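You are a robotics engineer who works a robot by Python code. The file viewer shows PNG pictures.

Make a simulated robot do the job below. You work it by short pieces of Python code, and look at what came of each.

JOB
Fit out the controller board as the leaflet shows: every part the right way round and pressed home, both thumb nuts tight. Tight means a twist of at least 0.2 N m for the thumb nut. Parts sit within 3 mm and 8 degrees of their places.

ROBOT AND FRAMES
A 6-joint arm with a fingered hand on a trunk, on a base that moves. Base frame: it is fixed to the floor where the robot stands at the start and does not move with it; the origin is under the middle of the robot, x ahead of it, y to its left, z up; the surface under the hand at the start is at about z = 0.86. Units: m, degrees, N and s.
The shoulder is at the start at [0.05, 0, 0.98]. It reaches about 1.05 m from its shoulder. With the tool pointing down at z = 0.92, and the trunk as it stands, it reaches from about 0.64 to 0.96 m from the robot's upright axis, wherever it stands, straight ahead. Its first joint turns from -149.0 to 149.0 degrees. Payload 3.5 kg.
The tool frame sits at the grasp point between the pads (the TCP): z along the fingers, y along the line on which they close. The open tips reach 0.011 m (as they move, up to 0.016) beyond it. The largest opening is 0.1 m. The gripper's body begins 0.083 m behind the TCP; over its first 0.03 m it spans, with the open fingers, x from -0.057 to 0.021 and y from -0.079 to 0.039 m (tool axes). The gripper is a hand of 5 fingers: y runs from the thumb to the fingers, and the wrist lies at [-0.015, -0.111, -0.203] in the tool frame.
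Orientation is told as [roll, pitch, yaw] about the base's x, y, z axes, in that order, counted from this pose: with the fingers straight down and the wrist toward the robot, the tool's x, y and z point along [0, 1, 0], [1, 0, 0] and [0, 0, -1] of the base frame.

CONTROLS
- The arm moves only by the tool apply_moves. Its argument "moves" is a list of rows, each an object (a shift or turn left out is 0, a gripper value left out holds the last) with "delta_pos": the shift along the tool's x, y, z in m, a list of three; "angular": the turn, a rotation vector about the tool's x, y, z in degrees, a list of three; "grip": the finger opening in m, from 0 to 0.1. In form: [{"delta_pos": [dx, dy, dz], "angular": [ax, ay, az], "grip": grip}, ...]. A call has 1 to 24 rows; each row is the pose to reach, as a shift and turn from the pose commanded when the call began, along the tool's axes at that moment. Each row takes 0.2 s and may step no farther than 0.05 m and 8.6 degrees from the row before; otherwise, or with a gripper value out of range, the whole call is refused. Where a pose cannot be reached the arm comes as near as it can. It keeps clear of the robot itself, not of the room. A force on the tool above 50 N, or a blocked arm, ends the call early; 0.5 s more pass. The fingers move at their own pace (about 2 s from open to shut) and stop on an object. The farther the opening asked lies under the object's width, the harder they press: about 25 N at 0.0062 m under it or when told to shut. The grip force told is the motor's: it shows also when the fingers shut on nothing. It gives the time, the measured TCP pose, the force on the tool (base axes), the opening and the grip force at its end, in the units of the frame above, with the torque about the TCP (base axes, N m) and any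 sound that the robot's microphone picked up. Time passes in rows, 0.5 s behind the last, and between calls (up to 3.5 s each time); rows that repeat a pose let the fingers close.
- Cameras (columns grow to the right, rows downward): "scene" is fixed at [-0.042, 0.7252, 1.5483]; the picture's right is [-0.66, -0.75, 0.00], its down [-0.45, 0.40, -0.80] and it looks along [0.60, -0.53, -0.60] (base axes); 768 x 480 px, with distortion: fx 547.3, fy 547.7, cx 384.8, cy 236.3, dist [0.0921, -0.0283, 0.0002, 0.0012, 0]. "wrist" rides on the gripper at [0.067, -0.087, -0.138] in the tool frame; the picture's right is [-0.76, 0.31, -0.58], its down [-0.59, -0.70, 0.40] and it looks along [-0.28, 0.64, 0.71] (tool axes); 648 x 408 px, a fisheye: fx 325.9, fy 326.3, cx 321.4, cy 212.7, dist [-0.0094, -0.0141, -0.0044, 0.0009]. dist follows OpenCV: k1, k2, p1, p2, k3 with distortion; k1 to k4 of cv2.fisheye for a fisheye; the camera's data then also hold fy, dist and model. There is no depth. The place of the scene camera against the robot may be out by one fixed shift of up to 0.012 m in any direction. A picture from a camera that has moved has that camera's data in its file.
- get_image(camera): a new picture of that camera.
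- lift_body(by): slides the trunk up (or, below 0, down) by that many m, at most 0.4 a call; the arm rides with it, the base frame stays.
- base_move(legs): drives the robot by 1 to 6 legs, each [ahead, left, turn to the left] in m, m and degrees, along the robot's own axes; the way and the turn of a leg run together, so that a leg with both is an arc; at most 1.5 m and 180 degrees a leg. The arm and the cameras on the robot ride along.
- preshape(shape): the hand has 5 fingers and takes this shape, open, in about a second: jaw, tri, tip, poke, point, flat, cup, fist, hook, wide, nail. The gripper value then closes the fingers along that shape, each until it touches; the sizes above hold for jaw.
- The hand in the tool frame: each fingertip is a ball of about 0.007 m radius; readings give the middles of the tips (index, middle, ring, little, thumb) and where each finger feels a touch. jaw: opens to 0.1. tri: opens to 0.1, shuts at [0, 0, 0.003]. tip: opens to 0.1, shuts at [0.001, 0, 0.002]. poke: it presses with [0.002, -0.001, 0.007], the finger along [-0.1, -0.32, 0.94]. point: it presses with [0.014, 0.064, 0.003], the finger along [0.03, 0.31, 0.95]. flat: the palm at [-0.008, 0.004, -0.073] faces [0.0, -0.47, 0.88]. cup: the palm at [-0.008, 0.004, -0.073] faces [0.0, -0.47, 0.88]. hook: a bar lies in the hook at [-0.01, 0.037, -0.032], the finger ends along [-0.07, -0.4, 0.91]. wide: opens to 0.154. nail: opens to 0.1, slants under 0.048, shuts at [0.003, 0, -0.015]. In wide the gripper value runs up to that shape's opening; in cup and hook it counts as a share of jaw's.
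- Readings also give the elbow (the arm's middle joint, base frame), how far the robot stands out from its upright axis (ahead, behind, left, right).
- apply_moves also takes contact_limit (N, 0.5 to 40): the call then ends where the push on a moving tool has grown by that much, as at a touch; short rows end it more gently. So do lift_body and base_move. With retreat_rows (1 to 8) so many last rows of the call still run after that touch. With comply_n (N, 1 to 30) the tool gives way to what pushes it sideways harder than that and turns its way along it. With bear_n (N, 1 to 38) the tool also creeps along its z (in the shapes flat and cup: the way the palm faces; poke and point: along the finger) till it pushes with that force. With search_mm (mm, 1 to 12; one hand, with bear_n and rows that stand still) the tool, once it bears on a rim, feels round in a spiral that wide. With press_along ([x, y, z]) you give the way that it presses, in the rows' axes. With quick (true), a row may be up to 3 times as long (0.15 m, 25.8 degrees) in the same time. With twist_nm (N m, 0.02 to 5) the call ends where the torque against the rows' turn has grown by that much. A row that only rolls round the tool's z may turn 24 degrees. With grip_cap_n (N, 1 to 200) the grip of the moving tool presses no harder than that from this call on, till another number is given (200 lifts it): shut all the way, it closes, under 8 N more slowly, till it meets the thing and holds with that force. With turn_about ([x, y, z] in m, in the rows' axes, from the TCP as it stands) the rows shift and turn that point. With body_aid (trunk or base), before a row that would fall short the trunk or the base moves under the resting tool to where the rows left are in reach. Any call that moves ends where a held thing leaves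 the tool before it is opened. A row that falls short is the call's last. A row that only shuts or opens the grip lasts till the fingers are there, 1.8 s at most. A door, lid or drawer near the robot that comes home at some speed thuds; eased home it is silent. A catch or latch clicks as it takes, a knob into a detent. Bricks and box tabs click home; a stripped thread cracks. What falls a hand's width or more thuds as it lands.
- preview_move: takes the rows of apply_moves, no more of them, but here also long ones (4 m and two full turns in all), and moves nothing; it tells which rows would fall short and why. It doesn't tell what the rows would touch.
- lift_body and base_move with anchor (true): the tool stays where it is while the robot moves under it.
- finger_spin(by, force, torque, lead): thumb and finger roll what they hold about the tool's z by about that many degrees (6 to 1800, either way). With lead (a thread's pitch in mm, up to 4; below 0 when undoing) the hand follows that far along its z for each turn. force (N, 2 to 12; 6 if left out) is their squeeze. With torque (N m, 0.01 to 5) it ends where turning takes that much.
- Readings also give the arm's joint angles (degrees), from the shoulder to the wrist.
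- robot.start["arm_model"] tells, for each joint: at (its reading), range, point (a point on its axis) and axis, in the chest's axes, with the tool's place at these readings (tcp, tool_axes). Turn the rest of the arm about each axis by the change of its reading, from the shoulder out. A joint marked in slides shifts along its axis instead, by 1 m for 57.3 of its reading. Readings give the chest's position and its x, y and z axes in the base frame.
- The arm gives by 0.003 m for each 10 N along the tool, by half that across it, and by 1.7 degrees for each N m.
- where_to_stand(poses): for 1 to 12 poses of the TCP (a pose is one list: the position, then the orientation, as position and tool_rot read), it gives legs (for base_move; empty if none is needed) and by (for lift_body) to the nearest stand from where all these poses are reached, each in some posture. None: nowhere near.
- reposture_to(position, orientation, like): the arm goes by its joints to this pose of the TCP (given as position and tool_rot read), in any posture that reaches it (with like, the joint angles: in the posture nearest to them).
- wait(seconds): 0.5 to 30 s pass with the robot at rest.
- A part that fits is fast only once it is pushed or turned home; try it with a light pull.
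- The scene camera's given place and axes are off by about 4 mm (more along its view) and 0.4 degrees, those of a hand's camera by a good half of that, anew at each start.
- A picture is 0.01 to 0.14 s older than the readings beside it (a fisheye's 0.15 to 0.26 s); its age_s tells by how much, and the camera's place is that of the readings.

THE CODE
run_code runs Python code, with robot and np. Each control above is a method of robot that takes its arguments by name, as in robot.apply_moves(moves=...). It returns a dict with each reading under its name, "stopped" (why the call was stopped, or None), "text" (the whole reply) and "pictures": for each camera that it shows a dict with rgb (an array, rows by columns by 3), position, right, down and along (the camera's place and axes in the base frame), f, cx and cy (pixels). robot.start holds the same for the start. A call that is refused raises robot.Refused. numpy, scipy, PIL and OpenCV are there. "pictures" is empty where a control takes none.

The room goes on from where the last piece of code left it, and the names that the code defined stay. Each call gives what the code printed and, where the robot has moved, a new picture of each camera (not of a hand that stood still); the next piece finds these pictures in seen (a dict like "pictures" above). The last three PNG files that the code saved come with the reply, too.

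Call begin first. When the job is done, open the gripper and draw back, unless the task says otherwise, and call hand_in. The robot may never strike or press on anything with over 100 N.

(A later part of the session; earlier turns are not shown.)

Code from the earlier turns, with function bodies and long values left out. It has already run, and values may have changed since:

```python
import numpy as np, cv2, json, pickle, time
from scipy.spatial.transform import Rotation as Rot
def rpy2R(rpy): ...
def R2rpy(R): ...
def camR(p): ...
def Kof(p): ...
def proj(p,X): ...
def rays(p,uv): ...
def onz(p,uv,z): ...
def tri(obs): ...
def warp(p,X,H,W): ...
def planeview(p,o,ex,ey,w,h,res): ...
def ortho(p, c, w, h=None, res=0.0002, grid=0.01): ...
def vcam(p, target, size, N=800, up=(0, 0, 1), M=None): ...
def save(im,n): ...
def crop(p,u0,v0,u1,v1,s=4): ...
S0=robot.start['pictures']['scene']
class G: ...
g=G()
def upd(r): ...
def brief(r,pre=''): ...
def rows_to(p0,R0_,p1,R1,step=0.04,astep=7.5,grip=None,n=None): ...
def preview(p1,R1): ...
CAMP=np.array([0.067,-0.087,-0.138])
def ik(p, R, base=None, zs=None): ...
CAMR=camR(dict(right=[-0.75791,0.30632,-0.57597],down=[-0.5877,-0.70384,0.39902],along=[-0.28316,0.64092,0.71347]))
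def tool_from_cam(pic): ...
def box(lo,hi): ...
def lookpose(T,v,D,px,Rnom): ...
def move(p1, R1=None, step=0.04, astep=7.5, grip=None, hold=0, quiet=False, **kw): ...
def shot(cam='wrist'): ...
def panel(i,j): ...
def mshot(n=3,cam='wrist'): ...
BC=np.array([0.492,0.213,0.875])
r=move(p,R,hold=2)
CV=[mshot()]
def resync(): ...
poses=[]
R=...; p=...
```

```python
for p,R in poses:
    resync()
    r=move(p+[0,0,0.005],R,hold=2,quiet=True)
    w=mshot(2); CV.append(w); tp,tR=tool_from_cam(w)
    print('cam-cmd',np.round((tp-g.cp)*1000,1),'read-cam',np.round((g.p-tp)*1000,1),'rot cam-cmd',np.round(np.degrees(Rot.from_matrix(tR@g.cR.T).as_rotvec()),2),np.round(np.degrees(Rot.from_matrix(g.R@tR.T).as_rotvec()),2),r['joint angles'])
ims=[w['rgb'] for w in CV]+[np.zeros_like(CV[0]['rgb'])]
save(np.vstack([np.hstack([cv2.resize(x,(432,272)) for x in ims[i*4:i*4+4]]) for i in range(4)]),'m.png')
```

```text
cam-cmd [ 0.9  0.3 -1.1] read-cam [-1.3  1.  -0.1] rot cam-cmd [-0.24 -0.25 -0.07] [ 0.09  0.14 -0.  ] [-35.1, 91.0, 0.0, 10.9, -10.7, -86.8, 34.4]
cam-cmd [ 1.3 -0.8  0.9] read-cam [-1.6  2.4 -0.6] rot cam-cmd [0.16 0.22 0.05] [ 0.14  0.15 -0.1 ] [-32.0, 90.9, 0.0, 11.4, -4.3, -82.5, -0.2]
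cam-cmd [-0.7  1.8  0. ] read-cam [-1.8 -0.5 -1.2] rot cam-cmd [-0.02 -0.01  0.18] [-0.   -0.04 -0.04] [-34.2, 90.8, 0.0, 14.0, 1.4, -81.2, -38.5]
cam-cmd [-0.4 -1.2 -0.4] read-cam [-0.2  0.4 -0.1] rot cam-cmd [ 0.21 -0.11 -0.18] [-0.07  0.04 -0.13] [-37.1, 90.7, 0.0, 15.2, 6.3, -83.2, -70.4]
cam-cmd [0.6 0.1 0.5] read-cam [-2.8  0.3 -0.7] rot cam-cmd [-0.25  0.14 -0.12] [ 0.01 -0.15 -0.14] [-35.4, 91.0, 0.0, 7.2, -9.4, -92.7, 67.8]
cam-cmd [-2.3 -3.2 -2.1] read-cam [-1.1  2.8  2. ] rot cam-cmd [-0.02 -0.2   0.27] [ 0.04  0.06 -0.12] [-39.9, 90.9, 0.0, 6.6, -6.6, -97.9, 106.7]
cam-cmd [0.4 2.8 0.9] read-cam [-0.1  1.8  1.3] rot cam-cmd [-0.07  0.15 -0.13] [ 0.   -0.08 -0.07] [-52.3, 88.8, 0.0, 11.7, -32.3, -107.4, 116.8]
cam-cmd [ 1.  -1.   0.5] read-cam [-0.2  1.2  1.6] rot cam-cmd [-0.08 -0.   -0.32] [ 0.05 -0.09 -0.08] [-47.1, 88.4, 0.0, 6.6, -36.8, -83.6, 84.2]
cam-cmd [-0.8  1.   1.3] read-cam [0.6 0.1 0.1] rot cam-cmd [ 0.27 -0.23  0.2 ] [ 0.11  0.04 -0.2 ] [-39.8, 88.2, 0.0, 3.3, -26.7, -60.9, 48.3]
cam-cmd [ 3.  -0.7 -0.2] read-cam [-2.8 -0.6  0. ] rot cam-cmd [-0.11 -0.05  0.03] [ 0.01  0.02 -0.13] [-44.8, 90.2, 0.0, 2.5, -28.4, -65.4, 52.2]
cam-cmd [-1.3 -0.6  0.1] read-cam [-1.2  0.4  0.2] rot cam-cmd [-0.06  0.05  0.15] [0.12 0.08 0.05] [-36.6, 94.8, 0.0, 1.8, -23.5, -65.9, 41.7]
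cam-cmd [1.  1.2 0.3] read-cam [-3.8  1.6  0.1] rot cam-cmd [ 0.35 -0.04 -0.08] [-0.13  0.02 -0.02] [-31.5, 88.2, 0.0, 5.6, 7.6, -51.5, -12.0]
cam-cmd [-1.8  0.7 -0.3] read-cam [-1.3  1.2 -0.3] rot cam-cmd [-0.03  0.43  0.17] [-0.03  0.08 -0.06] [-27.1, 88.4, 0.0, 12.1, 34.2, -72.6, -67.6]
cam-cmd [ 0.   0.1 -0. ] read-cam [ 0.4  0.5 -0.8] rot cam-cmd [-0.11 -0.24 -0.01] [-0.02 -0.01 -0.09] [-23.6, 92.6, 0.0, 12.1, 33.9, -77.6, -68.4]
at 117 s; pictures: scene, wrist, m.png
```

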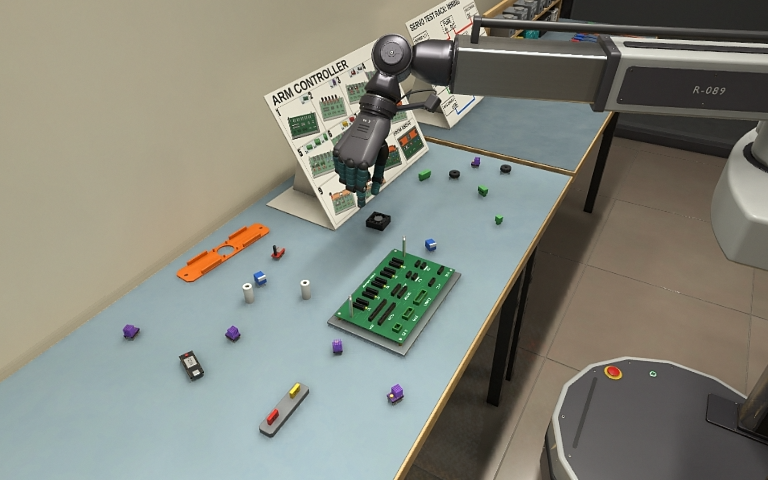

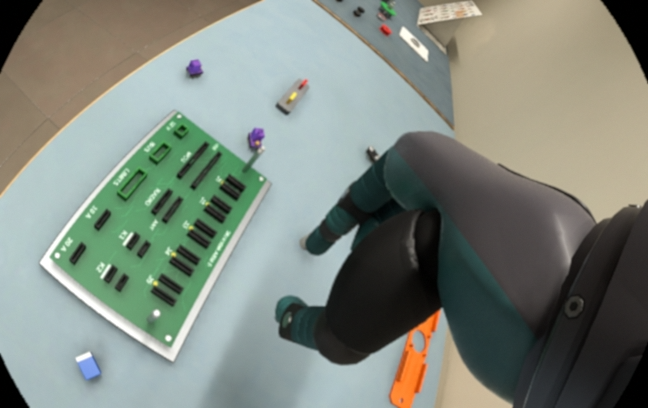

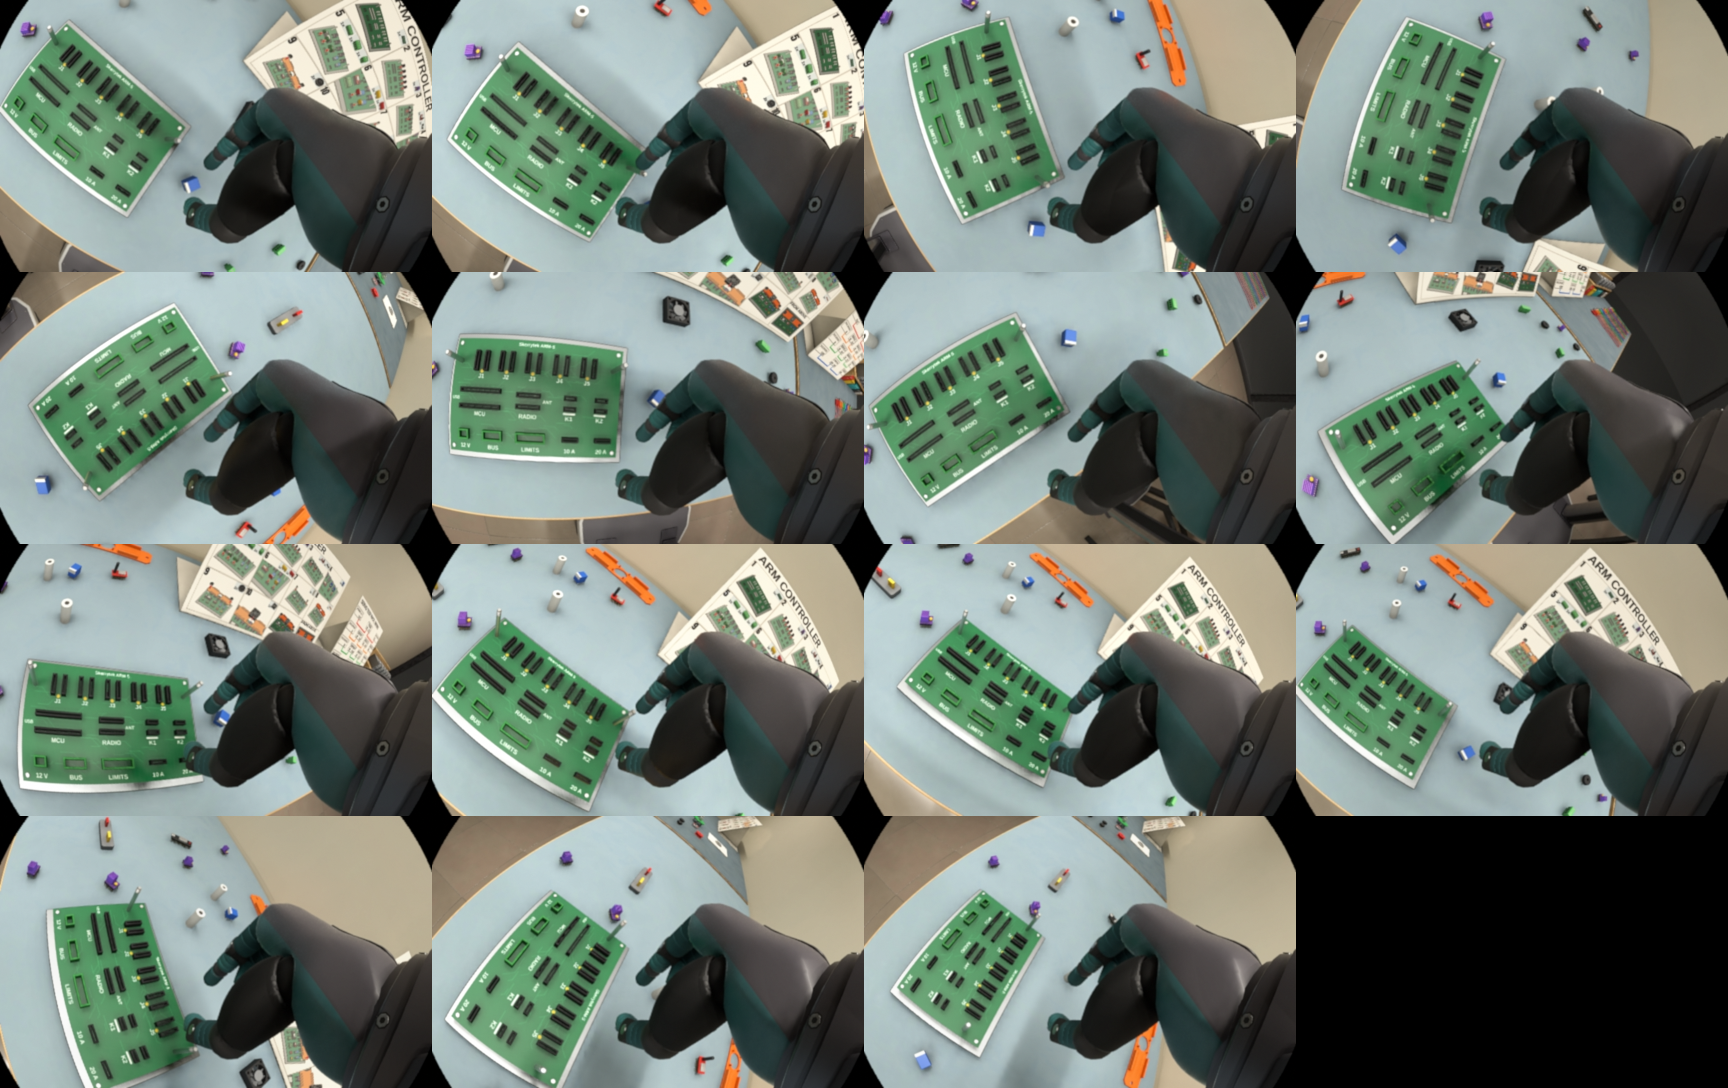

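```python
from scipy.optimize import least_squares
HB=18.77
def Rz(a): return Rot.from_euler('z',a,degrees=True).as_matrix()
# board frame: X right, Y back, Z up
g.BR=Rz(HB-90); g.BO=np.array([0.4846,0.2393,0.875])
def b2w(X): return np.array(X,float)@g.BR.T+g.BO
def w2b(X): return (np.array(X,float)-g.BO)@g.BR
def setpose(p,pos,R):
    q=dict(p); q['position']=np.array(pos); q['right'],q['down'],q['along']=R.T; return q
def cam2b(p): return setpose(p,w2b(p['position']),g.BR.T@camR(p))
def px2w(u,v): return np.array([BC[0]-(v-550)*0.0002,BC[1]-(u-750)*0.0002,0.875])
F0=dict(TL=(38,463,5,5),TR=(1003,135,5,5),BR=(1200,710,5,5),BL=(234,1041,5,5),Y1=(265,565,4,3.5),Y2=(421,511,4,3.5),Y3=(577,458,4,3.5),Y4=(732,405,4,3.5),Y5=(886,352,4,3.5),
 J1=(276,593,6,3.3),J2=(431,541,6,3.3),J3=(587,487,6,3.3),J4=(742,433,6,3.3),J5=(897,380,6,3.3),USB=(155,768,7,4),MCU=(352,792,10,4),RADIO=(645,693,13,4.5),ANT=(724,573,7,4),K1=(878,615,7,3.6),K2=(1053,554,7,3.6),
 V12=(317,1005,9,4.5),BUS=(502,943,10,4.5),LIM=(726,867,14,4.5),A10=(950,790,10,4.5),A20=(1133,727,9,4.5),T1=(470,318,12,4),T2=(585,277,11,4))
FE={k:dict(X=w2b(px2w(v[0],v[1])),hw=v[2]*1e-3,hh=v[3]*1e-3) for k,v in F0.items()}
RES=0.0002
def white(im):
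    a=im[...,0].astype(np.float32); gch=im[...,1].astype(np.float32)
    m=np.percentile(a,45)
    return np.clip(a-m,0,None)
def bview(pb,c,w,h,res=RES): return planeview(pb,c,[1,0,0],[0,-1,0],w,h,res)
def ev(x): return 2*round(x/RES)*RES
ref=cam2b(CV[0])
for k,f in FE.items(): f['T']=white(bview(ref,f['X'],ev(f['hw']),ev(f['hh'])))
def subpix(m):
    _,mx,_,(u,v)=cv2.minMaxLoc(m)
    if 0<u<m.shape[1]-1 and 0<v<m.shape[0]-1:
        du=(m[v,u-1]-m[v,u+1])/(2*(m[v,u-1]-2*m[v,u]+m[v,u+1])); dv=(m[v-1,u]-m[v+1,u])/(2*(m[v-1,u]-2*m[v,u]+m[v+1,u]))
        return mx,u+du,v+dv
    return -1,u,v
def match(pb,srch=0.006,thr=0.8,keys=None):
    out={}
    for k,f in FE.items():
        if keys and k not in keys: continue
        uv=proj(pb,f['X'])[0]
        H,W=pb['rgb'].shape[:2]
        if not(6<uv[0]<W-6 and 6<uv[1]<H-6): continue
        im=white(bview(pb,f['X'],ev(f['hw'])+ev(srch),ev(f['hh'])+ev(srch)))
        m=cv2.matchTemplate(im,f['T'],cv2.TM_CCOEFF_NORMED); s,u,v=subpix(m)
        if s>thr:
            d=np.array([u-(m.shape[1]-1)/2,-(v-(m.shape[0]-1)/2),0])*RES
            out[k]=(proj(pb,f['X']+d)[0],s,d)
    return out
def pnp(pb,ms,prior=0.003,fs=0.3):
    ks=list(ms); X=np.array([FE[k]['X'] for k in ks]); U=np.array([ms[k][0] for k in ks]); R_=camR(pb); P=pb['position']
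    def mk(x): return setpose(pb,P+x[:3]*1e-3,Rot.from_rotvec(np.radians(x[3:])).as_matrix()@R_)
    def f(x): return np.r_[(proj(mk(x),X)-U).ravel(),x[:3]*1e-3/prior*0.15,x[3:]/(prior*200)*0.15]
    s=least_squares(f,np.zeros(6),loss='cauchy',f_scale=fs*5); s=least_squares(f,s.x,loss='cauchy',f_scale=fs)
    e=np.linalg.norm(s.fun[:-6].reshape(-1,2),axis=1)
    return mk(s.x),dict(zip(ks,e))
PB=[]
for w in CV:
    pb=cam2b(w); ms=match(pb,0.008,0.75); pb,e=pnp(pb,ms,0.01); ms=match(pb,0.0016,0.8); pb,e=pnp(pb,ms,0.01); PB.append(pb)
    print(len(ms),np.round(np.median(list(e.values())),2),np.round((pb['position']-w2b(w['position']))*1000,1),np.round(np.degrees(Rot.from_matrix(camR(pb)@camR(cam2b(w)).T).as_rotvec()),2))
```

```text
27 0.02 [ 0.1  0.  -0. ] [-0.01  0.01 -0.  ]
26 0.09 [ 0.6 -0.6  1.5] [-0.18  0.37  0.04]
27 0.1 [-1.2  2.   0.4] [-0.31  0.55 -0.1 ]
27 0.15 [-4.8  2.4 -0.2] [-0.11  0.22  0.02]
1 0.0 [ 34.8 -50.  -10.4] [11.05  7.   -0.74]
27 0.12 [ 1.7 -6.3  0.3] [0.06 0.54 0.16]
27 0.11 [-2.7 -7.1  1.8] [ 0.03  0.25 -0.11]
25 0.14 [-3.7 -6.4  4.1] [-0.13  0.56 -0.1 ]
26 0.18 [-1.2 -3.8  2.4] [-0.5   0.37  0.14]
27 0.14 [ 0.4 -1.   0.9] [-0.37  0.19  0.11]
26 0.16 [-0.8 -6.1  1.1] [0.03 0.14 0.03]
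26 0.11 [ 1.1 -2.5  2.3] [-0.35  0.33  0.11]
25 0.16 [-4.3  0.8  0.4] [-0.23 -0.17  0.08]
27 0.18 [-7.5  3.1 -0.3] [ 0.01 -0.2  -0.05]
25 0.13 [-5.2  3.3  1.2] [-0.04 -0.03  0.03]
at 117 s; pictures: none, as the robot has not moved
```

```python
pb=cam2b(CV[4]); ms=match(pb,0.014,0.85); print(len(ms)); pb,e=pnp(pb,ms,0.01); ms=match(pb,0.0016,0.8); pb,e=pnp(pb,ms,0.01); PB[4]=pb; print(len(ms),np.median(list(e.values())))
MS=[match(pb,0.0016,0.82) for pb in PB]
keys=list(FE); X0=np.array([FE[k]['X'] for k in keys]); nv=len(CV); nk=len(keys)
dots=[i for i,k in enumerate(keys) if k in ('TL','TR','BL','BR')]
def rv(x): return Rot.from_rotvec(np.radians(x)).as_matrix()
def lg(R): return np.degrees(Rot.from_matrix(R).as_rotvec())
TC=[tool_from_cam(w) for w in CV]
def unpack(x):
    he=x[:6]; bp=x[6:12]; zd=x[12]; dX=x[13:13+2*nk].reshape(nk,2); cp=x[13+2*nk:].reshape(nv,6)
    X=X0+np.c_[dX,np.zeros(nk)]*1e-3; X[dots,2]+=zd*1e-3
    return he,bp,X,cp,dX
def res(x,full=False):
    he,bp,X,cp,dX=unpack(x); out=[]; E=[]; BRn=g.BR@rv(bp[3:]); BOn=g.BO+bp[:3]*1e-3
    Cp=CAMP+he[:3]*1e-3; CR=CAMR@rv(he[3:]); px=[]; pbs=[]
    for i in range(nv):
        P=PB[i]['position']+cp[i,:3]*1e-3; R=rv(cp[i,3:])@camR(PB[i]); q=setpose(PB[i],P,R); pbs.append(q)
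        idx=[keys.index(k) for k in MS[i]]; U=np.array([v[0] for v in MS[i].values()])
        d=(proj(q,X[idx])-U).ravel(); px.append(d); out.append(np.sign(d)*np.sqrt(np.log1p((d/0.25)**2))*0.25/0.12)
        Rt=BRn@R@CR.T; pt=BRn@P+BOn-Rt@Cp
        e1=np.r_[(pt-TC[i][0])*1e3,lg(Rt@TC[i][1].T)]; e2=np.r_[(pt-CV[i]['read'][0])*1e3,lg(Rt@CV[i]['read'][1].T)]
        E.append((e1,e2)); sg=np.array([1.2,1.2,1.2,.15,.15,.15]); out+= [e1/sg,e2/sg]
    out+=[dX.ravel()/3,he[:3]/3,he[3:]/0.4,bp[3:5]/0.1]
    if full: return np.array(E),np.concatenate(px),pbs,BRn,BOn,Cp,CR,X
    return np.concatenate(out)
t=time.time(); s=least_squares(res,np.zeros(13+2*nk+6*nv),max_nfev=25); print(time.time()-t)
E,px,pbs,BRn,BOn,Cp,CR,X=res(s.x,True)
np.set_printoptions(precision=4,suppress=True,linewidth=160)
cov=np.linalg.inv(s.jac.T@s.jac); sd=np.sqrt(np.diag(cov))
print('he',s.x[:6],sd[:6]); print('board',s.x[6:13],sd[6:13]); print('px rms',px.std(),np.median(abs(px)))
print(np.round(np.c_[E[:,0],E[:,1]],2)); print(E.mean(0),E.std(0)); print(X[:9]*1000)
```

```text
26
27 0.13222200058352365
14.250127792358398
he [-5.7138  1.2781 -2.0602 -0.0555 -0.1002 -0.0844] [0.3489 0.5736 1.1702 0.076  0.0473 0.1088]
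board [ 4.5694 -5.2826  4.1926  0.0326  0.0939  0.0111  1.0755] [0.6444 0.6465 0.9322 0.0483 0.0474 0.4617 0.0705]
px rms 0.08944489115938623 0.043252433906332044
[[ 0.75  0.05 -0.6  -0.18 -0.2  -0.03  1.17  0.25 -0.24 -0.13 -0.06  0.11]
 [-0.32 -0.17  0.33 -0.02  0.05  0.04  1.01 -1.16  0.44 -0.1  -0.09  0.04]
 [-1.26  0.61 -0.24  0.16  0.17 -0.13  0.29 -1.79  0.32  0.02  0.02 -0.03]
 [-1.07 -0.56 -0.73  0.   -0.01 -0.02  0.75 -0.05  0.43  0.    0.03  0.02]
 [-0.33  1.26  0.   -0.02  0.09 -0.06 -0.12  0.91  0.07  0.05  0.05  0.07]
 [-1.7  -0.71 -0.37  0.11 -0.11  0.12  1.07 -1.04  0.36  0.1   0.04  0.26]
 [-0.46  1.6   1.26 -0.11 -0.11 -0.15  0.63 -1.19 -0.76 -0.14 -0.16 -0.03]
 [ 0.4   0.92  1.63  0.16 -0.07 -0.17  0.48 -0.87  0.35  0.16  0.01 -0.1 ]
 [-0.07  1.13  0.61 -0.04  0.05  0.03  0.14 -0.07 -0.97 -0.09  0.14  0.11]
 [ 0.59  0.3  -0.2  -0.04  0.07 -0.02  0.02  0.18 -0.26 -0.15  0.04  0.18]
 [-2.65 -0.32  0.15  0.09 -0.07 -0.1   0.13  0.33  0.11  0.07 -0.09  0.03]
 [-0.9   0.12  0.53  0.09  0.16 -0.01  0.33 -0.3   0.29 -0.03  0.08 -0.07]
 [-1.51  1.6  -0.52 -0.15  0.01 -0.01  2.26  0.04 -0.6  -0.03 -0.01  0.  ]
 [-0.22  0.81 -1.08 -0.09 -0.06 -0.08  1.08 -0.42 -0.8  -0.06 -0.14 -0.02]
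 [-0.06 -0.47 -0.13  0.07  0.05 -0.01 -0.42 -0.99  0.62  0.09  0.06  0.08]]
[[-0.588   0.4113  0.0432  0.002   0.002  -0.0409]
 [ 0.588  -0.4113 -0.0432 -0.0169 -0.0058  0.0432]] [[0.8998 0.7577 0.7099 0.105  0.1015 0.0734]
 [0.6452 0.7091 0.5051 0.0932 0.083  0.0915]]
[[ -99.94     59.5467    1.0755]
 [ 100.5697   59.9858    1.0755]
 [ 100.708   -59.8289    1.0755]
 [-100.0753  -60.0274    1.0755]
 [ -64.6187   26.6486    0.    ]
 [ -32.1863   26.8076    0.    ]
 [   0.2597   26.8595    0.    ]
 [  32.6383   26.9226    0.    ]
 [  65.0815   27.0464    0.    ]]
at 117 s; pictures: none, as the robot has not moved
```

```python
Ra=Rz(0.1); ca=np.array([0.00032,-0.00008,0])
for i,k in enumerate(keys): FE[k]['X']=(X[i]-ca)@Ra
g.BR=BRn@Ra; g.BO=BOn+BRn@ca
print(g.BO,Rot.from_matrix(g.BR).as_euler('xyz',degrees=True))
g.BR=Rz(Rot.from_matrix(g.BR).as_euler('xyz',degrees=True)[2]); HB=90+Rot.from_matrix(g.BR).as_euler('xyz',degrees=True)[2]; print(HB)
PB=[setpose(q,(q['position']-ca)@Ra,Ra.T@camR(q)) for q in pbs]
CP2,CR2=Cp.copy(),CR.copy()
def camtool(w): return setpose(w,CP2,CR2)   # camera in tool frame
def circ3(im,p,Xc,rad,col,s,u0,v0):
    d=Xc-p['position']; d/=np.linalg.norm(d); a=np.cross(d,[1,0.3,0]); a/=np.linalg.norm(a); b=np.cross(d,a)
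    t=np.linspace(0,2*np.pi,40); uv=proj(p,Xc+rad*(np.outer(np.cos(t),a)+np.outer(np.sin(t),b)))
    cv2.polylines(im,[np.round(((uv-[u0,v0]+0.5)*s-0.5)*16).astype(np.int32)],True,col,1,cv2.LINE_AA,4)
w=CV[14]; im=crop(w,250,200,370,350,6)
for Xc in [np.array([0,0.022,0.004]),np.array([0,-0.0226,0.003])]:
    circ3(im,camtool(w),Xc,0.007,(255,0,0),6,250,200); circ3(im,setpose(w,CAMP,CAMR),Xc,0.007,(255,255,0),6,250,200)
save(im,'a.png')
def gridim(im,c,res,step=0.01,lab=True):
    im=np.ascontiguousarray(im).copy(); H,W=im.shape[:2]
    xs=np.arange(np.ceil((c[0]-W/2*res)/step),np.floor((c[0]+W/2*res)/step)+1)*step
    ys=np.arange(np.ceil((c[1]-H/2*res)/step),np.floor((c[1]+H/2*res)/step)+1)*step
    for x in xs:
        u=int(round(W/2+(x-c[0])/res))
        if lab: cv2.putText(im,'%d'%round(x*1000),(u-10,12),0,0.38,(255,255,0),1)
        for y in ys: cv2.circle(im,(u,int(round(H/2-(y-c[1])/res))),1,(255,0,255),-1)
    for y in ys:
        if lab: cv2.putText(im,'%d'%round(y*1000),(2,int(round(H/2-(y-c[1])/res))+4),0,0.38,(255,255,0),1)
    return im
def gam(im,gm=0.55): return (255*(np.clip(im,0,255)/255.)**gm).astype(np.uint8)
for n,z in [('b.png',0.0085)]:
    st=np.array([bview(q,[0,0,z],0.22,0.14,0.00015) for q in PB]).astype(float)
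    save(gridim(gam(np.median(st,0)),[0,0],0.00015),n)
```

```text
[0.4892 0.2337 0.8792] [  0.0328   0.0938 -71.1189]
18.88110114890364
at 117 s; pictures: a.png, b.png
```

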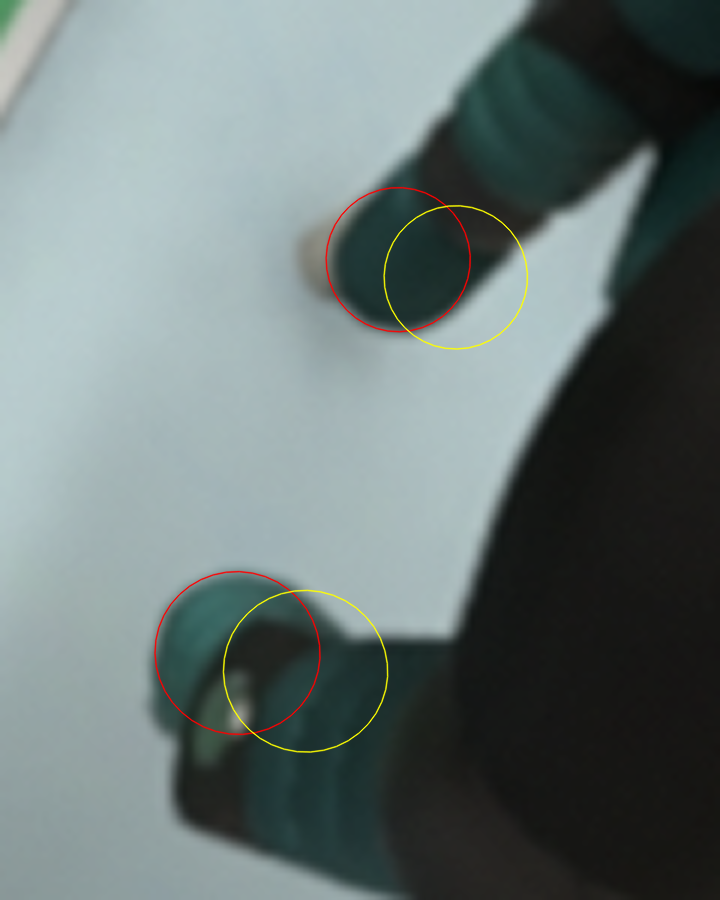

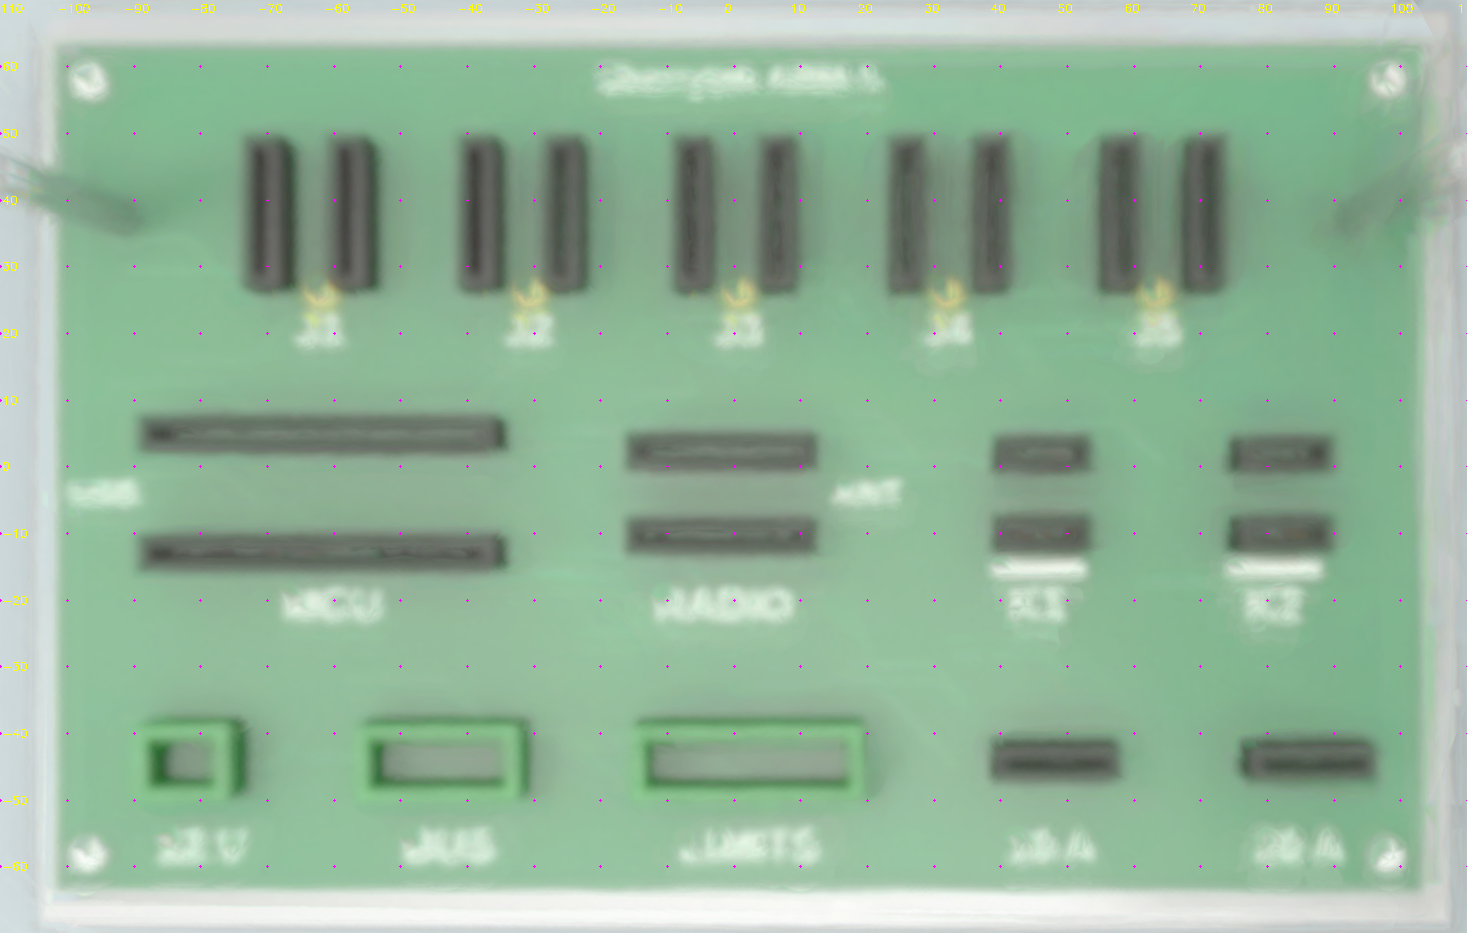

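```python
def tiles(ims,nc):
    ims=list(ims)
    while len(ims)%nc: ims.append(np.zeros_like(ims[0]))
    return np.vstack([np.hstack(ims[i:i+nc]) for i in range(0,len(ims),nc)])
def inview(q,X,m=12):
    uv=proj(q,X)[0]; H,W=q['rgb'].shape[:2]; return m<uv[0]<W-m and m<uv[1]<H-m
X3=w2b(onz(S0,(337,347),0.872)[0]); print(X3)
X3,e=tri([(PB[0],(42,43)),(PB[13],((1616-1000-432)*1.5,(913-816)*1.5)),(PB[14],(256,138))]); print(X3,e)
vs=[vcam(q,X3,0.045,380) for q in PB if inview(q,X3)]
save(tiles([gam(v['rgb'],0.75) for v in vs],4),'a.png')
Xb,e=tri([(PB[0],(286,276)),(PB[14],(88,366))]); print(Xb,e)
vs=[vcam(q,Xb,0.045,380) for q in PB if inview(q,Xb)]
save(tiles([gam(v['rgb'],0.75) for v in vs],4),'b.png')
```

```text
[-0.1456  0.0245 -0.0072]
[-0.156   0.0278 -0.0085] [[-0.0, 0.2], [-0.1, -0.3], [0.2, 0.3]]
[ 0.1618  0.0114 -0.0079] [[-0.0, 0.0], [0.0, 0.0]]
at 117 s; pictures: a.png, b.png
```

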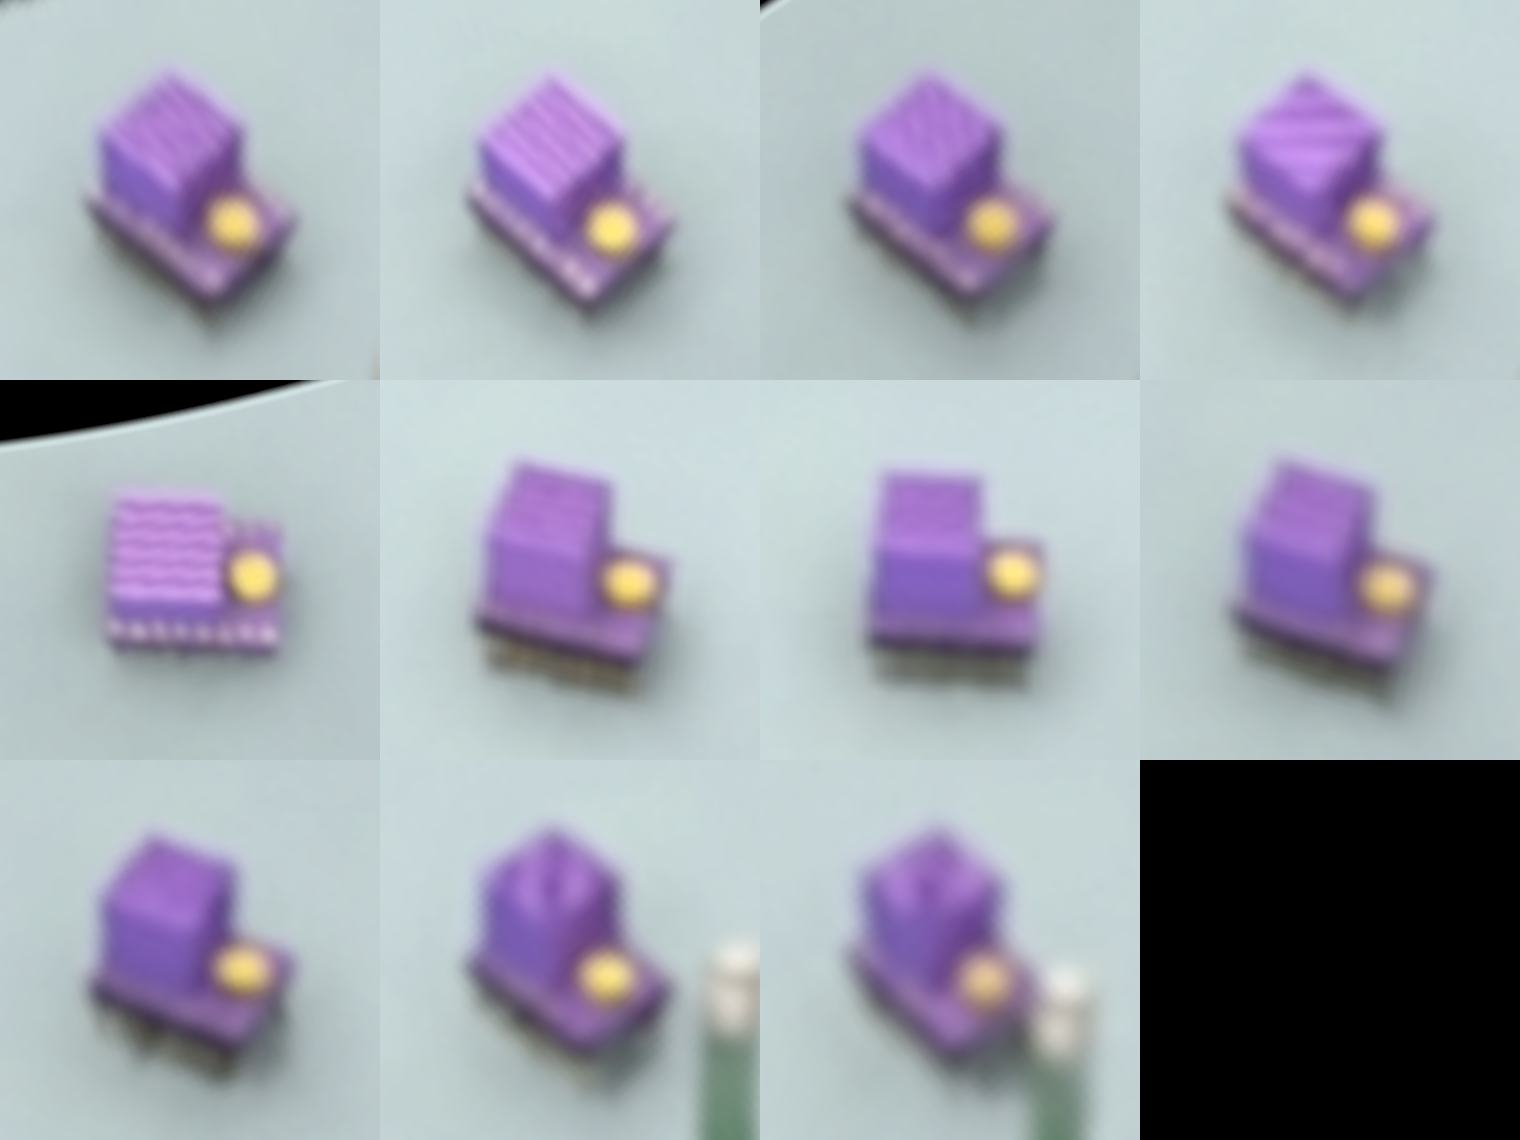

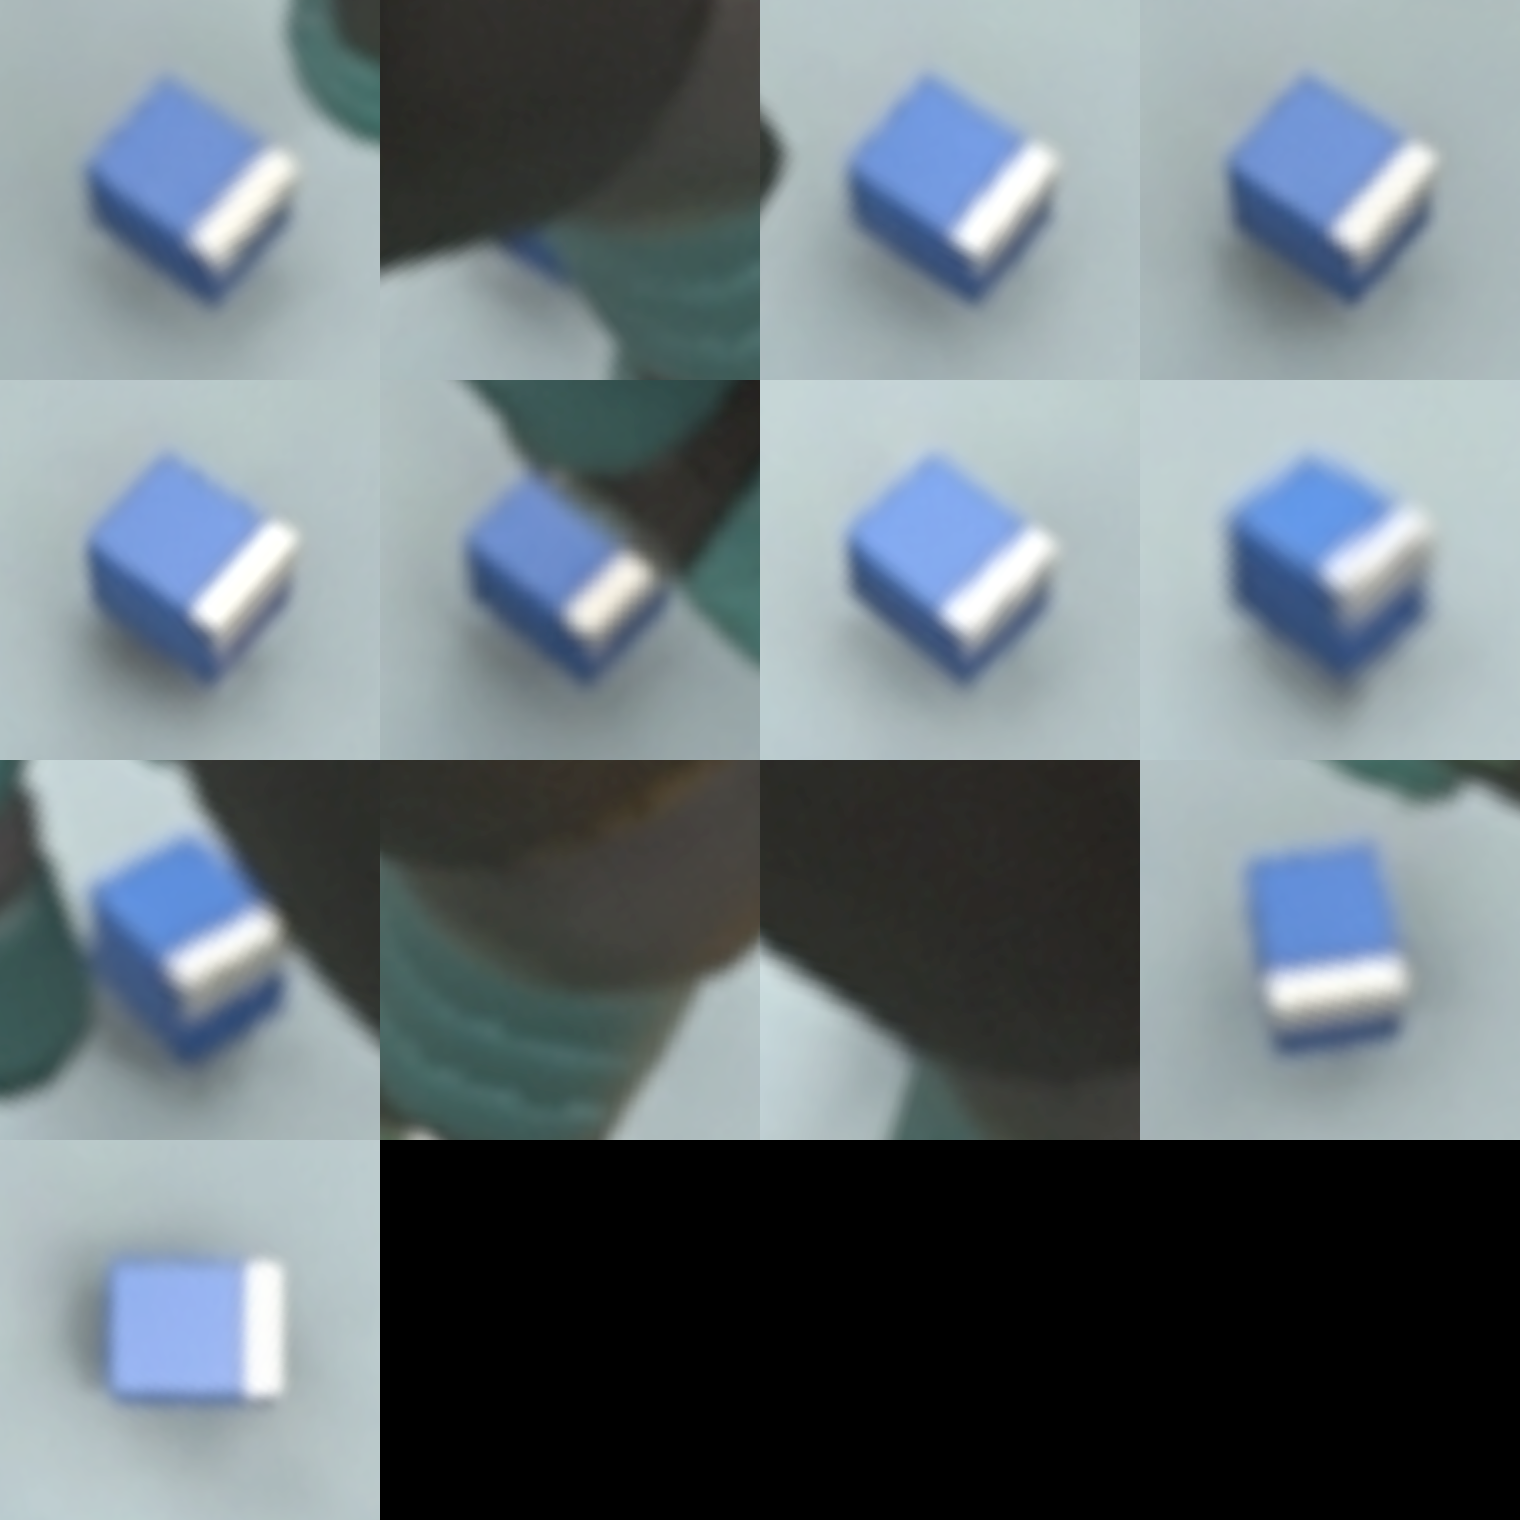

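```python
lib4=r'''
from scipy.special import ndtr
from scipy.optimize import least_squares
def rv(x): return Rot.from_rotvec(np.radians(x)).as_matrix()
def lg(R): return np.degrees(Rot.from_matrix(R).as_rotvec())
def Rz(a): return Rot.from_euler('z',a,degrees=True).as_matrix()
def Bx(x0,x1,y0,y1,z0,z1,col): return dict(t='b',poly=np.array([[x0,y0],[x1,y0],[x1,y1],[x0,y1]])*1e-3,z0=z0*1e-3,z1=z1*1e-3,col=np.array(col,float))
def Cy(x,y,r,z0,z1,col,n=20):
    t=np.arange(n)*2*np.pi/n
    return dict(t='c',poly=(np.c_[np.cos(t),np.sin(t)]*r/np.cos(np.pi/n)**0.67+[x,y])*1e-3,z0=z0*1e-3,z1=z1*1e-3,col=np.array(col,float))
def verts(pr):
    n=len(pr['poly']); return np.vstack([np.c_[pr['poly'],np.full(n,pr['z0'])],np.c_[pr['poly'],np.full(n,pr['z1'])]])
def pmask(pr,C,D,sig):
    # C camera in part frame, D rays in part frame -> alpha, list of face weights (top, sides..)
    P=pr['poly']; n=len(P); V=verts(pr)-C; cen=V.mean(0)
    Q=np.roll(P,-1,0); nrm=np.c_[(Q-P)[:,1],-(Q-P)[:,0]]
    sv=((C[:2]-P)*nrm).sum(1)>0; tv=C[2]>pr['z1']; bv=C[2]<pr['z0']
    i=np.arange(n); j=(i+1)%n
    E=[(a+n,b+n) for a,b in zip(i,j) if sv[a]!=tv]+[(a,b) for a,b in zip(i,j) if sv[a]!=bv]+[(a,a+n) for a in i if sv[a]!=sv[a-1]]
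    E=np.array(E); N=np.cross(V[E[:,0]],V[E[:,1]]); N/=np.linalg.norm(N,axis=1)[:,None]+1e-15; N*=np.sign(N@cen)[:,None]
    d=D@N.T/sig
    if pr['t']=='b':
        # merge nearly parallel edges through min, others through product
        grp=[]; used=np.zeros(len(N),bool); al=np.ones(len(D))
        for a in range(len(N)):
            if used[a]: continue
            m=(~used)&(N@N[a]>0.8); used|=m; al=al*ndtr(d[:,m].min(1))
    else: al=ndtr(d.min(1))
    tc=V[n:].mean(0); W=[np.zeros(len(D)) for k in range(5 if pr['t']=='b' else 2)]
    vs=i[sv]
    if len(vs)==0: W[0]+=1; return al,W
    if tv:
        N=np.cross(V[vs+n],V[j[vs]+n]); N/=np.linalg.norm(N,axis=1)[:,None]; N*=np.sign(N@tc)[:,None]
        W[0]=ndtr((D@N.T).min(1)/sig)
    rest=1-W[0]
    if pr['t']=='c': W[1]=rest
    elif len(vs)==1: W[1+vs[0]]=rest
    else:
        a,b=vs if j[vs[0]]==vs[1] else vs[::-1]
        N=np.cross(V[b],V[b+n]); N/=np.linalg.norm(N)+1e-15; N*=np.sign(N@V[a]); wa=ndtr(D@N/sig)
        W[1+a]=rest*wa; W[1+b]=rest*(1-wa)
    return al,W
def layers(prims,C,D,sig):
    T=np.ones(len(D)); Ms=[]; cols=[]
    for pr in prims[::-1]:   # last in list is in front
        al,W=pmask(pr,C,D,sig)
        for k,wk in enumerate(W): Ms.append(T*al*wk); cols.append(pr['col']*(1.0 if k==0 else 0.7))
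        T=T*(1-al)
    return np.array(Ms).T,np.array(cols),T
class View:
    def __init__(s,pic,prims,t,R,margin=4,mask=None,ground=None,sig=0.85):
        s.pic=pic; s.sig=sig/pic['f']; s.ground=ground
        uv=proj(pic,np.vstack([verts(p) for p in prims])@R.T+t); H,W=pic['rgb'].shape[:2]
        m=np.zeros((H,W),np.uint8)
        for p in prims: cv2.fillConvexPoly(m,cv2.convexHull(np.round(proj(pic,verts(p)@R.T+t)).astype(np.int32)),1)
        m=cv2.dilate(m,cv2.getStructuringElement(cv2.MORPH_ELLIPSE,(2*margin+1,2*margin+1)))
        if mask is not None: m[mask]=0
        v,u=np.nonzero(m); s.u,s.v=u,v; s.n=len(u)
        if s.n<30: return
        s.D=rays(pic,np.c_[u,v]); s.I=pic['rgb'][v,u].astype(float); s.C=pic['position']
        a=(u-u.mean())/u.std(); b=(v-v.mean())/v.std(); s.bg=np.c_[np.ones(s.n),a,b,a*a,a*b,b*b]; s.w=np.ones(s.n)
    def res(s,prims,t,R,full=False):
        C=(s.C-t)@R; D=s.D@R; M,cols,T=layers(prims,C,D,s.sig); B=s.bg
        if s.ground is not None:
            X=C[:2]+D[:,:2]*((s.ground-C[2])/D[:,2])[:,None]; P=np.vstack([p['poly'] for p in prims]); lo,hi=P.min(0),P.max(0)
            sh=[np.prod(ndtr((X-lo)/q)-ndtr((X-hi)/q),1) for q in (0.002,0.005)]; B=np.c_[B,sh[0],sh[1]]
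        A=np.c_[M,B*T[:,None]]; lam=np.r_[np.full(M.shape[1],0.15),np.full(B.shape[1],1e-3)]; pri=np.vstack([cols,np.zeros((B.shape[1],3))])
        Aw=A*s.w[:,None]; c=np.linalg.solve(Aw.T@A+np.diag(lam),Aw.T@s.I+lam[:,None]*pri); F=A@c
        if full: return F,c
        return np.r_[((F-s.I)*np.sqrt(s.w)[:,None]).ravel(),((c-pri)*np.sqrt(lam)[:,None]).ravel()]
    def reweight(s,prims,t,R,k=18):
        F,c=s.res(prims,t,R,True); e=np.linalg.norm(F-s.I,axis=1); s.w=1/(1+(e/k)**2); return np.median(e)
def fit(views,fn,x0,prior=None,rounds=3,k=18,nf=8):
    # fn(x)->(prims,t,R); prior: sigmas about x0
    x0=np.array(x0,float); x=x0.copy(); views=[v for v in views if v.n>=30]
    pw=np.zeros(len(x0)) if prior is None else 25/np.array(prior,float)
    def f(x):
        a=fn(x); return np.concatenate([v.res(*a) for v in views]+[(x-x0)*pw])
    for it in range(rounds):
        r=f(x); 
        for q in range(nf):
            J=np.array([(f(x+0.03*e)-r)/0.03 for e in np.eye(len(x))]).T; H=J.T@J
            dx=-np.linalg.solve(H+1e-3*np.diag(np.diag(H))+1e-6*np.eye(len(x)),J.T@r)
            for al in (1.5,1,0.4,0.1):
                r2=f(x+al*dx)
                if r2@r2<r@r: break
            else: break
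            x=x+al*dx; r=r2
            if abs(al*dx).max()<0.01: break
        a=fn(x); e=[v.reweight(*a,k=k) for v in views]
    return x,np.sqrt(np.diag(np.linalg.inv(H+1e-6*np.eye(len(x)))))*25,e
def wire(im,pic,prims,t,R,col=(0,255,0),hidden=False):
    im=np.ascontiguousarray(im)
    C=(pic['position']-t)@R
    for pr in prims:
        P=pr['poly']; n=len(P); uv=np.round(proj(pic,verts(pr)@R.T+t)*16).astype(int); Q=np.roll(P,-1,0); nrm=np.c_[(Q-P)[:,1],-(Q-P)[:,0]]
        sv=(((C[:2]-P)*nrm).sum(1)>0)|hidden
        for a in range(n):
            b=(a+1)%n; L=[(a+n,b+n)]
            if sv[a]: L.append((a,b))
            if (pr['t']=='b' and (sv[a] or sv[a-1])) or sv[a]!=sv[a-1]: L.append((a,a+n))
            for e in L: cv2.line(im,tuple(map(int,uv[e[0]])),tuple(map(int,uv[e[1]])),col,1,cv2.LINE_AA,4)
    return im
'''
open('lib4.py','w').write(lib4); exec(lib4)
# fixed mask of the hand (opening 0.03) from the calibration views
st=np.array([w['rgb'] for w in CV]).astype(float); HM30=(np.percentile(st.sum(3),60,axis=0)<330)
HM30=cv2.dilate(cv2.morphologyEx(HM30.astype(np.uint8),cv2.MORPH_CLOSE,np.ones((7,7))),np.ones((9,9)))>0
I3=np.eye(3); Z3=np.zeros(3); BK=(30,30,28)
def pair(x,vertical):
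    cx,cy,L,Wd,S,h=x
    if vertical: return [Bx(cx+s*S/2-Wd/2,cx+s*S/2+Wd/2,cy-L/2,cy+L/2,0,h,BK) for s in (-1,1)]
    return [Bx(cx-L/2,cx+L/2,cy+s*S/2-Wd/2,cy+s*S/2+Wd/2,0,h,BK) for s in (1,-1)]
SOCK={}
t0=time.time()
for nm,x0,vert in [('J1',[-64.9,38,23.5,5,12.7,8],1),('J2',[-32.4,38,23.5,5,12.7,8],1),('J3',[0,38,23.5,5,12.7,8],1),('J4',[32.4,38,23.5,5,12.7,8],1),('J5',[64.9,38,23.5,5,12.7,8],1),('MCU',[-62.5,-4,54,5,17.8,8],0),('RAD',[-2,-4,28,5,12.7,8],0),('K1',[46,-4,14,5,12,8],0),('K2',[82,-4,14,5,12,8],0)]:
    fn=lambda x:(pair(x,vert),Z3,I3)
    vs=[View(q,*fn(x0),margin=3,mask=HM30) for q in PB]
    x,sd,e=fit(vs,fn,x0,rounds=2,nf=4); SOCK[nm]=x; print(nm,x.round(2),sd.round(2),np.round(np.mean(e),1),round(time.time()-t0))
```

```text
J1 [-64.86  38.54  23.1    5.6   12.83   6.5 ] [0.02 0.03 0.06 0.04 0.03 0.1 ] 6.2 2
J2 [-32.42  38.57  23.19   5.72  12.78   6.28] [0.02 0.04 0.07 0.05 0.04 0.14] 5.8 3
J3 [ 0.04 38.56 23.14  5.79 12.79  6.47] [0.03 0.03 0.1  0.08 0.06 0.22] 5.3 4
J4 [32.46 38.58 23.15  5.68 12.8   6.66] [0.03 0.06 0.12 0.07 0.06 0.29] 5.9 5
J5 [64.91 38.65 23.15  5.81 12.83  6.02] [0.02 0.04 0.07 0.05 0.04 0.14] 5.7 6
MCU [-63.13  -3.83  54.37   5.82  18.16   6.15] [0.03 0.01 0.05 0.02 0.02 0.07] 5.9 9
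RAD [-2.19 -3.92 28.65  5.73 12.93  6.51] [0.03 0.02 0.07 0.04 0.03 0.14] 4.4 10
K1 [46.55 -3.85 15.95  6.61 12.26  4.69] [0.05 0.03 0.11 0.08 0.06 0.24] 10.7 11
K2 [83.36 -3.91 15.39  6.05 12.23  6.01] [0.03 0.02 0.07 0.05 0.04 0.12] 9.1 13
at 117 s; pictures: none, as the robot has not moved
```

```python
for nm,x0 in [('F10',[48,-44,19,5.5,7]),('F20',[86.5,-44,19,5.5,7])]:
    fn=lambda x:([Bx(x[0]-x[2]/2,x[0]+x[2]/2,x[1]-x[3]/2,x[1]+x[3]/2,0,x[4],BK)],Z3,I3)
    vs=[View(q,*fn(x0),margin=3,mask=HM30) for q in PB]
    x,sd,e=fit(vs,fn,x0,rounds=2,nf=5); SOCK[nm]=x; print(nm,x.round(2),sd.round(2),np.round(np.mean(e),1))
PU=(120,60,170)
def drv(d):
    W,L,zp,hw,y0,y1,zt,py,pr,ph=d
    return [Bx(-7.6,-5.1,-L/2,L/2,zp-4.1,zp-1.6,BK),Bx(5.1,7.6,-L/2,L/2,zp-4.1,zp-1.6,BK),Bx(-W/2,W/2,-L/2,L/2,zp-1.6,zp,(110,50,130)),Cy(0,py,pr,zp,zp+ph,(240,200,90),12),Bx(-hw/2,hw/2,y0,y1,zp,zt,PU)]
def drvfn(x,C=None):
    P=drv(x[4:]); P=[Bx(-6.7,-6.0,-9.3,9.3,0,x[6]-4.1,(130,115,80)),Bx(6.0,6.7,-9.3,9.3,0,x[6]-4.1,(130,115,80))]+P
    return P,np.array([x[0],x[1],x[2]])*1e-3,Rz(x[3])
save(tiles([gridim(bview(PB[i],[-0.156,0.028,-0.01],0.04,0.04,0.0001),[-0.156,0.028],0.0001,0.005) for i in (1,4,7)],3),'a.png')
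ims=[]
for i,c in [(8,[-0.045,0.038,0.003]),(12,[-0.045,0.038,0.003]),(13,[-0.045,0.038,0.003]),(8,[-0.06,-0.044,0.003]),(9,[0.065,-0.044,0.003]),(13,[0.09,0.038,0.025])]:
    v=vcam(PB[i],c,0.07,500); im=gam(v['rgb'],0.7)
    wire(im,v,pair(SOCK['J1'],1)+pair(SOCK['J2'],1),Z3,I3,(255,0,0)); ims.append(im)
save(tiles(ims,3),'b.png')
```

```text
F10 [ 48.61 -44.56  19.34   5.34   6.73] [0.04 0.02 0.08 0.06 0.16] 3.5
F20 [ 87.21 -44.59  19.27   5.41   6.62] [0.04 0.02 0.08 0.06 0.16] 3.5
at 117 s; pictures: a.png, b.png
```

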